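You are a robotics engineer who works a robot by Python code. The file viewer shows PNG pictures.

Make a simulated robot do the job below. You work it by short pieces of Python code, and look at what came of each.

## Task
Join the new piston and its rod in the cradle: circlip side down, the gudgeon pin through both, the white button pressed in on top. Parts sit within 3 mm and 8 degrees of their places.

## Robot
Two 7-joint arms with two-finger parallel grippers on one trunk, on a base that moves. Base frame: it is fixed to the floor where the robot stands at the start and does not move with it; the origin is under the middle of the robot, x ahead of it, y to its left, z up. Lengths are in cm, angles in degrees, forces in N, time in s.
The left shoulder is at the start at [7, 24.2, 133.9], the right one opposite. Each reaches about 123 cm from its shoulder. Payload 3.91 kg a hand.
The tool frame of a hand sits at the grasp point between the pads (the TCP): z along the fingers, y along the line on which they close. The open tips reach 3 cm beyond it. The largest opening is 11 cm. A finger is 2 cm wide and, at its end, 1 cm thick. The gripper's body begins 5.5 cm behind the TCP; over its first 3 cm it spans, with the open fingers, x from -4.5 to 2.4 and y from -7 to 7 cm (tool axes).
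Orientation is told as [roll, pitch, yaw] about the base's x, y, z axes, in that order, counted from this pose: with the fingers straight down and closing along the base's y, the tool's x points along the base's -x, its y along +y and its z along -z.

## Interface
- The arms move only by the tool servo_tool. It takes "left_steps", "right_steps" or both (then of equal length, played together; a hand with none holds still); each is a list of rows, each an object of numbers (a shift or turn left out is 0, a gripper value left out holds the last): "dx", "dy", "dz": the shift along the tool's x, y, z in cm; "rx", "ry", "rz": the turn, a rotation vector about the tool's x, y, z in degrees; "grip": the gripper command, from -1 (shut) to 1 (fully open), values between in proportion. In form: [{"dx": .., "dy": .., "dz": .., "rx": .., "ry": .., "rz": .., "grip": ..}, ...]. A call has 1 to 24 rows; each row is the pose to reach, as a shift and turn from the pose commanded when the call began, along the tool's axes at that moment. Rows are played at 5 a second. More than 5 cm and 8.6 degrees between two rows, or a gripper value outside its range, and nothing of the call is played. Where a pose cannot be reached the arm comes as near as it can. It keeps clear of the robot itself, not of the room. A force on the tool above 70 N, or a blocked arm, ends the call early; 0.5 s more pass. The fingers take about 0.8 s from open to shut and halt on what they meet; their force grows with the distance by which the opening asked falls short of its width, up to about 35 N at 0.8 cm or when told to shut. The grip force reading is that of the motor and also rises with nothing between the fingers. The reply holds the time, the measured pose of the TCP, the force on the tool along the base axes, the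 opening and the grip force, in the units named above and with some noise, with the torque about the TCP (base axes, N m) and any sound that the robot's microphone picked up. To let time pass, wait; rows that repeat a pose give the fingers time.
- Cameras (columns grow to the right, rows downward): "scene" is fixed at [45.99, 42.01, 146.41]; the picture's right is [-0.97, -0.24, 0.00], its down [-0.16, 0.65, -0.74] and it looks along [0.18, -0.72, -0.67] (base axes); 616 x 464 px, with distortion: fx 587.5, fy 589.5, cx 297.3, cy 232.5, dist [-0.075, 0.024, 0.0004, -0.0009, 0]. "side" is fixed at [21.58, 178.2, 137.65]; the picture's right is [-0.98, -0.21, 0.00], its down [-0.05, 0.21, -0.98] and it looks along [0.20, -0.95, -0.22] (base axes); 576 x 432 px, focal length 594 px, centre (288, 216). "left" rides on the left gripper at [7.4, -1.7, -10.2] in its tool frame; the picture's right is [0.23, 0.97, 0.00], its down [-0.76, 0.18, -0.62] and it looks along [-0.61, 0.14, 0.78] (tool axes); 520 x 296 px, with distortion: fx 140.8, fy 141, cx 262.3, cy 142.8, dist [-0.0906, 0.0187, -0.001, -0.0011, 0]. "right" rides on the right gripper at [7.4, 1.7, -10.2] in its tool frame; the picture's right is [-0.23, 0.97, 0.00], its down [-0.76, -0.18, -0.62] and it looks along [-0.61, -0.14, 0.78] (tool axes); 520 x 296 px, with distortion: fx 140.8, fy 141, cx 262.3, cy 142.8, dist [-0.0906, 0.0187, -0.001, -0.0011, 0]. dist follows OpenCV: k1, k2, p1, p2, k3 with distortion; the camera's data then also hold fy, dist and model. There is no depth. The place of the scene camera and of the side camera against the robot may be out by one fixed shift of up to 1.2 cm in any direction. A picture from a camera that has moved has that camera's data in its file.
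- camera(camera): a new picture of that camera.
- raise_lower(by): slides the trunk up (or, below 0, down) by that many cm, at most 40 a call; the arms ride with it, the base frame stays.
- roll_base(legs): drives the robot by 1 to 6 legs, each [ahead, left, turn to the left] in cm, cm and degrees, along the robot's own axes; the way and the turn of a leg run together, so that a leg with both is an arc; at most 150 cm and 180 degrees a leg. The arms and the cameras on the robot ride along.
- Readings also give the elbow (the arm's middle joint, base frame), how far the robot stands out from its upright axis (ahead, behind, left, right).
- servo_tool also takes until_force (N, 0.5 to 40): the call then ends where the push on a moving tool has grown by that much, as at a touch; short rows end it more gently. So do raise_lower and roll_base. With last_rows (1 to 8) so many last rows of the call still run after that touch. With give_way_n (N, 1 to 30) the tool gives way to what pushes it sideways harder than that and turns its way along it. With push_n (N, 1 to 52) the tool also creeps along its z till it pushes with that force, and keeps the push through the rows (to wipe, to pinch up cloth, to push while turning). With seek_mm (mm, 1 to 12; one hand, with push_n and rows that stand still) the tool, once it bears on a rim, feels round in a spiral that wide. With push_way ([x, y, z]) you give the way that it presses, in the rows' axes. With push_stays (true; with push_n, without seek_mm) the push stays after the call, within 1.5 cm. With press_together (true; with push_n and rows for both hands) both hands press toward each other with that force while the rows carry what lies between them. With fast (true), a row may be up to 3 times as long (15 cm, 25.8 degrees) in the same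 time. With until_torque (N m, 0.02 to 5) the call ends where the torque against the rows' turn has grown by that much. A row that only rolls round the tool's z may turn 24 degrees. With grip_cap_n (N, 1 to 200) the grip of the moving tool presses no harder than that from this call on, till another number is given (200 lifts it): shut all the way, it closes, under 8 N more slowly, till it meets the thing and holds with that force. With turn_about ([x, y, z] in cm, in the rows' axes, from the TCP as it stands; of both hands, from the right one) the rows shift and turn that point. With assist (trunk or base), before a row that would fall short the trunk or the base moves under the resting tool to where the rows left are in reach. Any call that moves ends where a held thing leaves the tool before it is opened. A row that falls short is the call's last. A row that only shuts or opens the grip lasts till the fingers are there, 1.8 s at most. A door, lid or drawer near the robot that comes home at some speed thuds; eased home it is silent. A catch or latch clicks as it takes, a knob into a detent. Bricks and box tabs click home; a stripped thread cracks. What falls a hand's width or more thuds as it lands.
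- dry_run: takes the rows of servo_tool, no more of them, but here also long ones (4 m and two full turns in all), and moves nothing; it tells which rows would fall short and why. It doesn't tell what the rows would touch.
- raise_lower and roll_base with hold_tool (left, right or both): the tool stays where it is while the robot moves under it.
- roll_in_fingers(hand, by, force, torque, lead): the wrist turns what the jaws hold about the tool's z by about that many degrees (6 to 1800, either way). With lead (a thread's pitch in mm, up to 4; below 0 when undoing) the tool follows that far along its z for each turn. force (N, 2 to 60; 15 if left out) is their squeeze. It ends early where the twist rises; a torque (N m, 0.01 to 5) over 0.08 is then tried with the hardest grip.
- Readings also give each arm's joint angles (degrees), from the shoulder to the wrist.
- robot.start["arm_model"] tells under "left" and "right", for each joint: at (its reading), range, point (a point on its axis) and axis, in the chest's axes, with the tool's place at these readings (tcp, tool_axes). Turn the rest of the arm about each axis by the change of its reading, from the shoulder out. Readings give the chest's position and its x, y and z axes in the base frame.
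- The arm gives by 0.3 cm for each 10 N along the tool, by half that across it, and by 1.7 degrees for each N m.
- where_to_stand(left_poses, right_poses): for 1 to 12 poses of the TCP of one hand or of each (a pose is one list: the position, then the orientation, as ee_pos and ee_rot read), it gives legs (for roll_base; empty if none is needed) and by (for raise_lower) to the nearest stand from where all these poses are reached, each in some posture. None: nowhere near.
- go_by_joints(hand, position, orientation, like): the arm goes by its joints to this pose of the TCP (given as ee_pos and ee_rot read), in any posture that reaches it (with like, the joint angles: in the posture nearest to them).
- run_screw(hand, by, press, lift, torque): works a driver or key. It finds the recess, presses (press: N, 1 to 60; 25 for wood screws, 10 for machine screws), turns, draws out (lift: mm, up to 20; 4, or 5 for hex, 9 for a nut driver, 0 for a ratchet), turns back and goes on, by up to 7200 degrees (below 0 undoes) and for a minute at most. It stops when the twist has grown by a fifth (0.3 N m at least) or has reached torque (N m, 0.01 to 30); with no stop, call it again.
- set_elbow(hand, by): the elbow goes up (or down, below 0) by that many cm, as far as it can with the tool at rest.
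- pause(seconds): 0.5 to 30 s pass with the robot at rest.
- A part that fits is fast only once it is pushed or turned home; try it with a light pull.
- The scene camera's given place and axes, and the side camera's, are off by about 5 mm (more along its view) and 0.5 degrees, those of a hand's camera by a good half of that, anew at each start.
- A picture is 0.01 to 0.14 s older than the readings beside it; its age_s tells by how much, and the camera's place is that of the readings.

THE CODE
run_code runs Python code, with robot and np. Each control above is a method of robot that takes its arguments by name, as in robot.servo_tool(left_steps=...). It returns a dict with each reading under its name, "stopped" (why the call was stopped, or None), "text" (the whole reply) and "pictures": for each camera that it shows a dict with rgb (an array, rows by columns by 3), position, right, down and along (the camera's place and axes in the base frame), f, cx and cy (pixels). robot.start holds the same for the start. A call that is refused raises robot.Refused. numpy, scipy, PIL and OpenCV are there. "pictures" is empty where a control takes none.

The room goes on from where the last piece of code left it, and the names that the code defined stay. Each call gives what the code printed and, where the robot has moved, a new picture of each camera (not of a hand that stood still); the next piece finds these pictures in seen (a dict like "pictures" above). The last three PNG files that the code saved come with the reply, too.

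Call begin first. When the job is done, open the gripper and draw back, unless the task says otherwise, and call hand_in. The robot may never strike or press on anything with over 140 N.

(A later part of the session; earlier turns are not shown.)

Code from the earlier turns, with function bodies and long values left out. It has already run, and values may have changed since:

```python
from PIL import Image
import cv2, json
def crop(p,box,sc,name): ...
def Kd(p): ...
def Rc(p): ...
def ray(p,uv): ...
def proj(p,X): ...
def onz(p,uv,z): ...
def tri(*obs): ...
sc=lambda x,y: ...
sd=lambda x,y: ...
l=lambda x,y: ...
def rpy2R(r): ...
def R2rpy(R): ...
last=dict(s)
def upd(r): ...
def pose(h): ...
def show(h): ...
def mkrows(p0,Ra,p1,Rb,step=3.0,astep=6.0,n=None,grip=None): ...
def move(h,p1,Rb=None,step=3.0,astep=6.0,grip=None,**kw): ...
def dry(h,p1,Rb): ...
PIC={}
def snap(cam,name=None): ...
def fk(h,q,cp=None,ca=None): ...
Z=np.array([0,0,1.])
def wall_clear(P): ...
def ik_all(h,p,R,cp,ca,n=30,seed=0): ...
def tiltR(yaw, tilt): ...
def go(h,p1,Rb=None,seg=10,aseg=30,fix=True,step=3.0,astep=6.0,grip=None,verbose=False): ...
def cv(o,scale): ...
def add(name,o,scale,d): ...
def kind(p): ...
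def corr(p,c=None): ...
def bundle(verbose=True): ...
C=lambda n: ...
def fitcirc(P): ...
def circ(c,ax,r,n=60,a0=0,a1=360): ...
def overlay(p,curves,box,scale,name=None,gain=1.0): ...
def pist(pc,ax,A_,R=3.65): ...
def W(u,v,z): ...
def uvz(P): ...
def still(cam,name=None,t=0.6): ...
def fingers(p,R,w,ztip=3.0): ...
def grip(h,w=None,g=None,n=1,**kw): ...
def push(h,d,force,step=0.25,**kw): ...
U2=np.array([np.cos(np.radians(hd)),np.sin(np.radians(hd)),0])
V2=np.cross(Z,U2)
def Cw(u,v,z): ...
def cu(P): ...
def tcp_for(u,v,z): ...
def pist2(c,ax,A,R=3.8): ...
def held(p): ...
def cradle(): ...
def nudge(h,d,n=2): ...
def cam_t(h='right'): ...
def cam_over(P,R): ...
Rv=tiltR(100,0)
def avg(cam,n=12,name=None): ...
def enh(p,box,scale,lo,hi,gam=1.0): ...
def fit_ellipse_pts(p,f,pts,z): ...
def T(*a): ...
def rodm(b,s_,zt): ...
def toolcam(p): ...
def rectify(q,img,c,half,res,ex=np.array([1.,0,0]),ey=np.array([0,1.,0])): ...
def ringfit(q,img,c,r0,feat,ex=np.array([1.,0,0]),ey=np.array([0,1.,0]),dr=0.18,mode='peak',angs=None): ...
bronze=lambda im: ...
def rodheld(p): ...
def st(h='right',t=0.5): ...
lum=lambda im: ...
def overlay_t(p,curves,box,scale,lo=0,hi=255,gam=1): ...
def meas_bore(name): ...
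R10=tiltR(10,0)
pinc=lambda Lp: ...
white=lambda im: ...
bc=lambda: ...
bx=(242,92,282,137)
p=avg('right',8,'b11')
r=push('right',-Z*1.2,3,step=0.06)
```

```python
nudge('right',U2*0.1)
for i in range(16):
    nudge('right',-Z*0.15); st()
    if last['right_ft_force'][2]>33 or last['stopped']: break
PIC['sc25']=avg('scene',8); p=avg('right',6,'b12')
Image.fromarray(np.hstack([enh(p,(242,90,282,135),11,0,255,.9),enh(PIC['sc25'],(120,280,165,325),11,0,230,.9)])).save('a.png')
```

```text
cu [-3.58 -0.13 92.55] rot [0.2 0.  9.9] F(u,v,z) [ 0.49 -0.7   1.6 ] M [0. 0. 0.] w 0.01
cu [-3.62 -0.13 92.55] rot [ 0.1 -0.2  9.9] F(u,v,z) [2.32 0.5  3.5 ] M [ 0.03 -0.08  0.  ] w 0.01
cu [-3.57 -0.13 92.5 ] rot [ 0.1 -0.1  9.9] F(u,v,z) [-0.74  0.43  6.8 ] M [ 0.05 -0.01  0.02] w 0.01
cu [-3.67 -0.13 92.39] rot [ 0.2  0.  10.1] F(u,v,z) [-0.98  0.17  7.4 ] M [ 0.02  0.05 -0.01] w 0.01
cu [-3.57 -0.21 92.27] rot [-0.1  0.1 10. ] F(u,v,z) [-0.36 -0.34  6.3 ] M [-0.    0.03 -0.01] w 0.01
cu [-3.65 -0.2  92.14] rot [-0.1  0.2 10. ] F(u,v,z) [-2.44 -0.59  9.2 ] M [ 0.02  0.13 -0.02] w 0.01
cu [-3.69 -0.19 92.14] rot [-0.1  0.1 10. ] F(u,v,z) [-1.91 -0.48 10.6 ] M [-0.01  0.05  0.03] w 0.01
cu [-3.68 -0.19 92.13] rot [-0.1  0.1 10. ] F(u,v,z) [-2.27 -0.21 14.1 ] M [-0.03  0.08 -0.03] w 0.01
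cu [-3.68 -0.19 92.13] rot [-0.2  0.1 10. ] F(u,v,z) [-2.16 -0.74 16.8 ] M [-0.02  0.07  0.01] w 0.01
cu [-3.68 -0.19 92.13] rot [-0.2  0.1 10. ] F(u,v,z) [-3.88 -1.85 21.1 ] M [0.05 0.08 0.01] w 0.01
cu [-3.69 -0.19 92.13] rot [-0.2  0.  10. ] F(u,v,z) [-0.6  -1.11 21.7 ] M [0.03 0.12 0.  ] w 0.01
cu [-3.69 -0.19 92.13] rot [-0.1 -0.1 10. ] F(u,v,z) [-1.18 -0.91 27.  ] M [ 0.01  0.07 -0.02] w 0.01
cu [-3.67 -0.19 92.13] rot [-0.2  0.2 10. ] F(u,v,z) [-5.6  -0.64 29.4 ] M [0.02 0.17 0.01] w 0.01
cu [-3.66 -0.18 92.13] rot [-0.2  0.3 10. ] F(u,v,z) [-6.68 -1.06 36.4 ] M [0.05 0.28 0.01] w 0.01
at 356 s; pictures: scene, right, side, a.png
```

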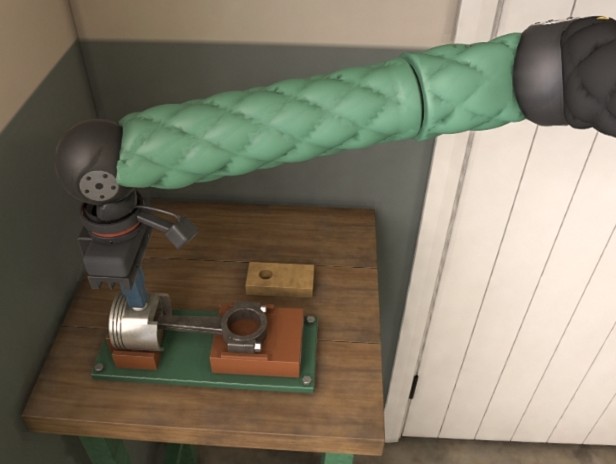

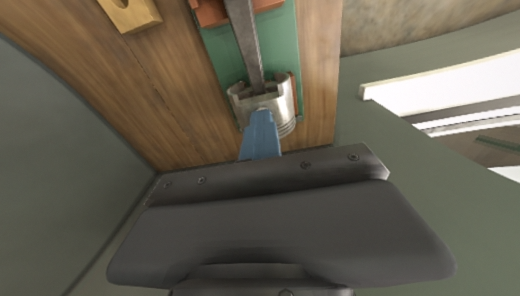

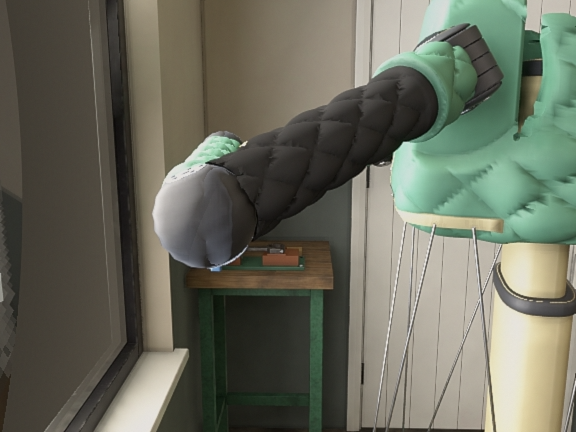

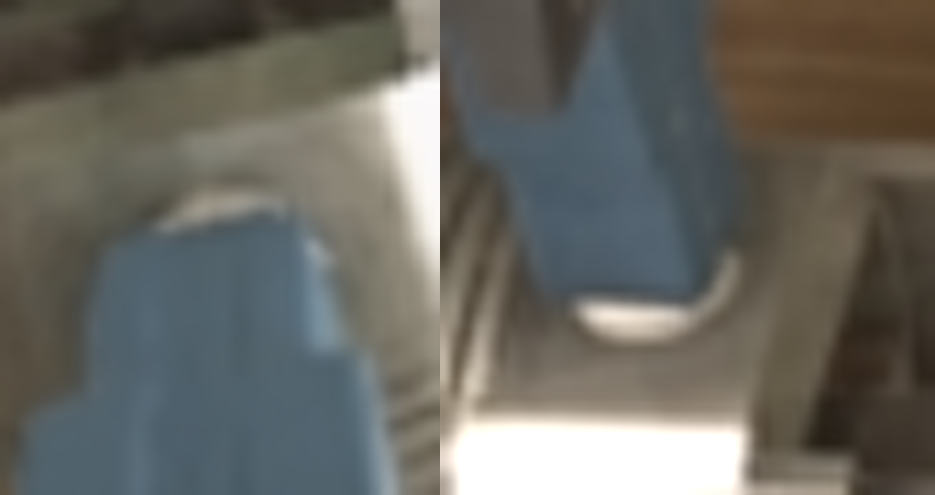

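```python
nudge('right',Z*1.6,n=8); st(); nudge('right',Z*4,n=4); grip('right',g=1,grip_cap_n=200)
go('right',Cw(-6,-2,97),tiltR(55,0)); go('right',Cw(-8,1,96),Rv); st()
p=avg('right',6,'f1')
go('right',Cw(-10,-12,104),tiltR(40,0)); st(); PIC['f2']=avg('scene',8)
cur=[circ(Cw(0,0,85.55),U2,3.8),circ(Cw(-3.5,-.05,89.13),Z,.95),circ(Cw(-17.0,0,86.45),Z,2.25)]
overlay(PIC['f1'],cur,(200,10,420,140),5.5,'a.png',1.1); Image.fromarray(enh(PIC['f2'],(85,245,330,400),5,0,230,.9)).save('b.png')
for z in (86.45,):
    print(ringfit(C('f1'),PIC['f1']['rgb'],Cw(-17,0,z),2.25,lum,mode='rise',dr=0.5))
    print(cu(ringfit(C('f1'),PIC['f1']['rgb'],Cw(-17,0,z),2.25,lum,mode='rise',dr=0.5)[0]))
print(cu(ringfit(C('f1'),PIC['f1']['rgb'],Cw(-3.5,0,89.0),.95,white,mode='fall',dr=0.3)[0]))
```

```text
cu [-3.57 -0.08 92.23] rot [-0.1  0.2 10. ] F(u,v,z) [-0.03  0.41  0.1 ] M [ 0.01 -0.01  0.01] w 0.01
cu [-7.87  0.85 96.01] rot [ 0.1 -0.1 99.7] F(u,v,z) [ 0.19 -1.25  0.5 ] M [ 0.02 -0.01  0.02] w 11.0
cu [ -9.99 -12.16 104.1 ] rot [ 0.2  0.1 40. ] F(u,v,z) [-0.24 -0.77  0.4 ] M [-0.02  0.01 -0.01] w 11.0
(array([64.69, -3.43, 86.45]), np.float64(2.269351946866876), 60, np.float64(0.029395786223369236))
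[-17.19   0.07  86.45]
[-3.48  0.31 89.  ]
at 370 s; pictures: scene, right, side, a.png, b.png
```

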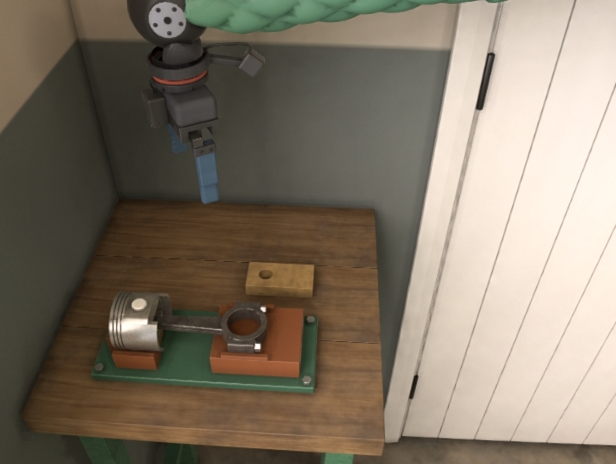

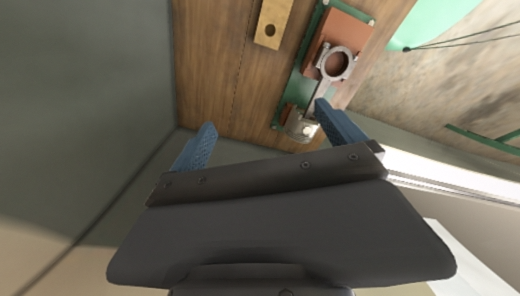

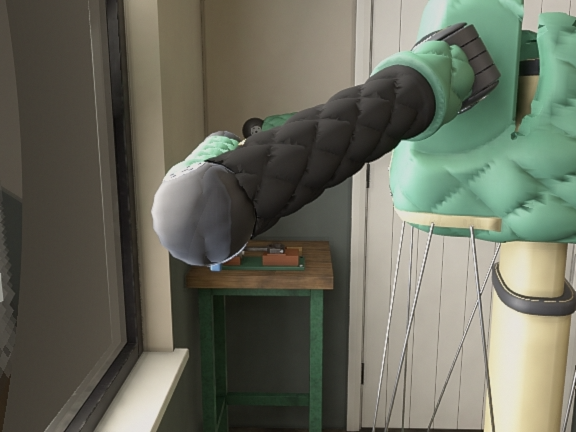

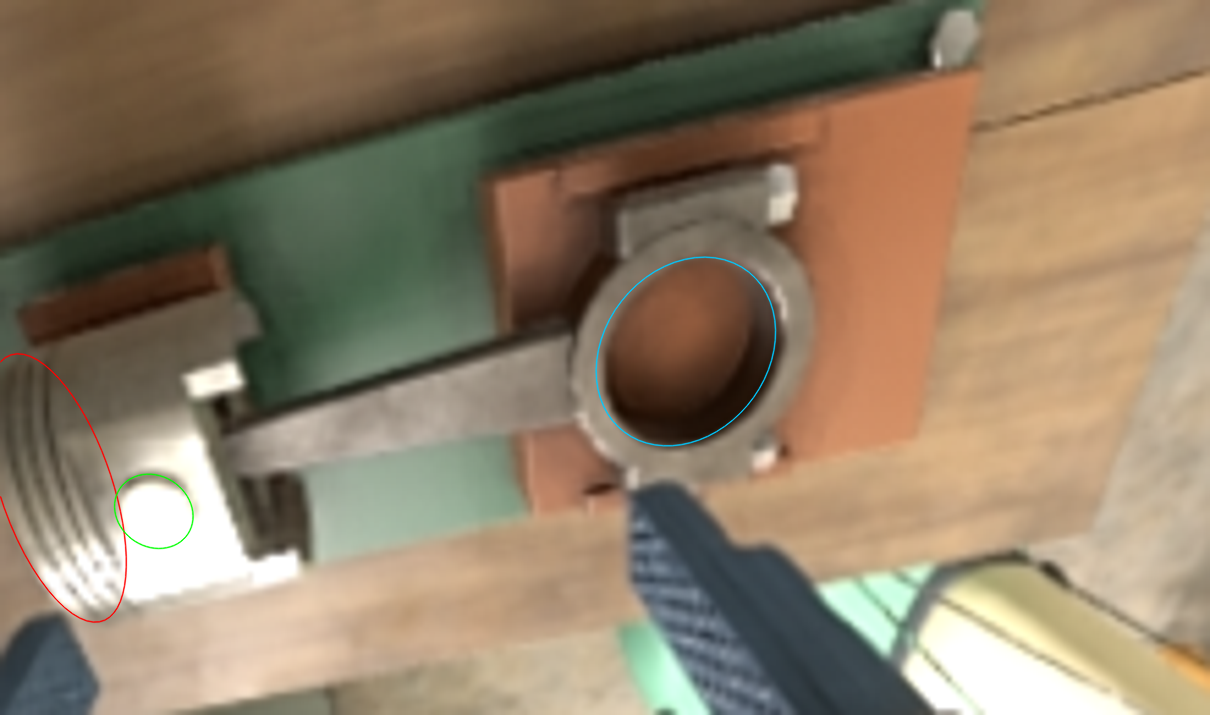

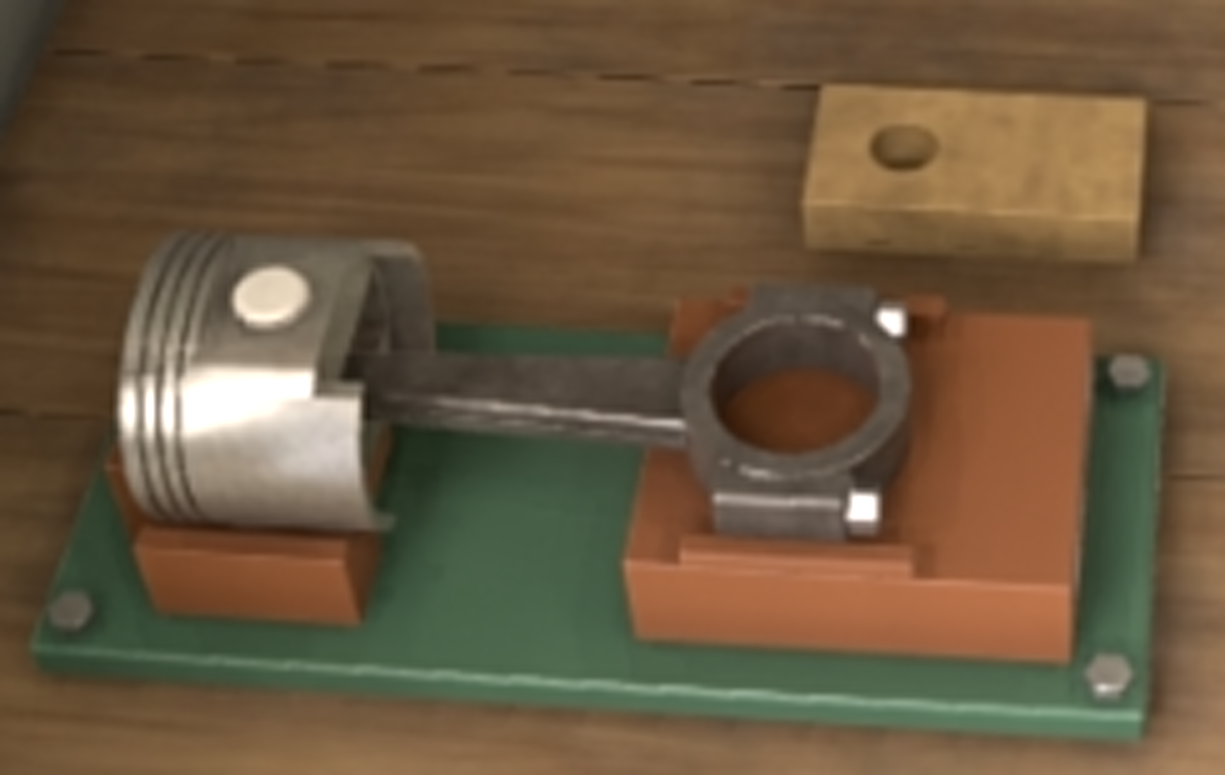

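```python
def shift(a,b,box):
    A=cv2.resize(a['rgb'].astype(np.float32).mean(2),None,fx=8,fy=8,interpolation=cv2.INTER_CUBIC);B=cv2.resize(b['rgb'].astype(np.float32).mean(2),None,fx=8,fy=8,interpolation=cv2.INTER_CUBIC)
    x0,y0,x1,y1=[v*8 for v in box]; m=cv2.matchTemplate(B[y0-32:y1+32,x0-32:x1+32],A[y0:y1,x0:x1],cv2.TM_CCOEFF_NORMED)
    j,i=np.unravel_index(m.argmax(),m.shape); return (i-32)/8,(j-32)/8,round(float(m.max()),2)
print('crown vs. pressed to the stop (sc7)',shift(PIC['sc7'],PIC['f2'],(106,300,124,345)))
print('crown vs. after release',shift(PIC['sc9'],PIC['f2'],(106,300,124,345)),'skirt',shift(PIC['sc9'],PIC['f2'],(140,328,168,352)))
print('wood block',shift(PIC['sc0'],PIC['f2'],(242,278,318,300)))
upd(robot.pause(seconds=2)); p=avg('scene',4); print('after 2 s',shift(PIC['f2'],p,(106,290,270,352))); show('right')
```

```text
crown vs. pressed to the stop (sc7) (np.float64(0.125), np.float64(1.125), 0.98)
crown vs. after release (np.float64(0.375), np.float64(0.375), 0.98) skirt (np.float64(0.625), np.float64(0.5), 1.0)
wood block (np.float64(0.0), np.float64(-0.125), 0.98)
after 2 s (np.float64(0.0), np.float64(0.0), 1.0)
right pos [ 73.91 -14.22 104.09] rot [ 0.2  0.1 40. ] F [-0.9  0.7  0.4] M [0.   0.   0.03] w 11.0 gf 0.0 
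   elbow [ 25.7  -27.49 130.37] q [ 31.4  78.5 -41.  102.   78.3 -83.2 -20.1] stopped None
at 372 s; pictures: scene, side
```

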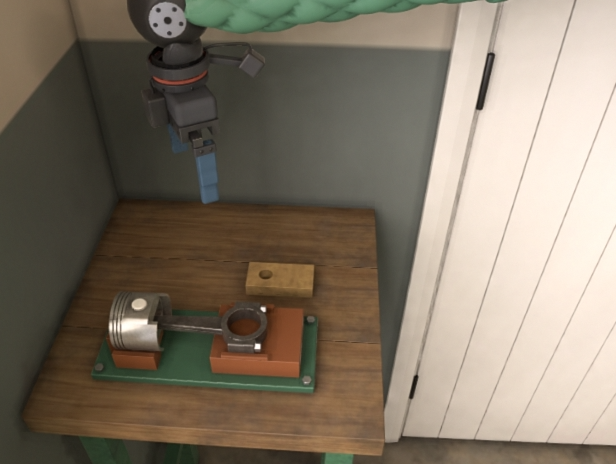

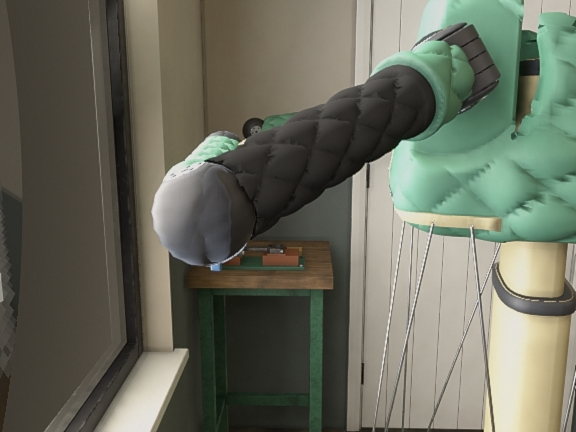

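Request:
hand_in()

```text
Handed in.
```

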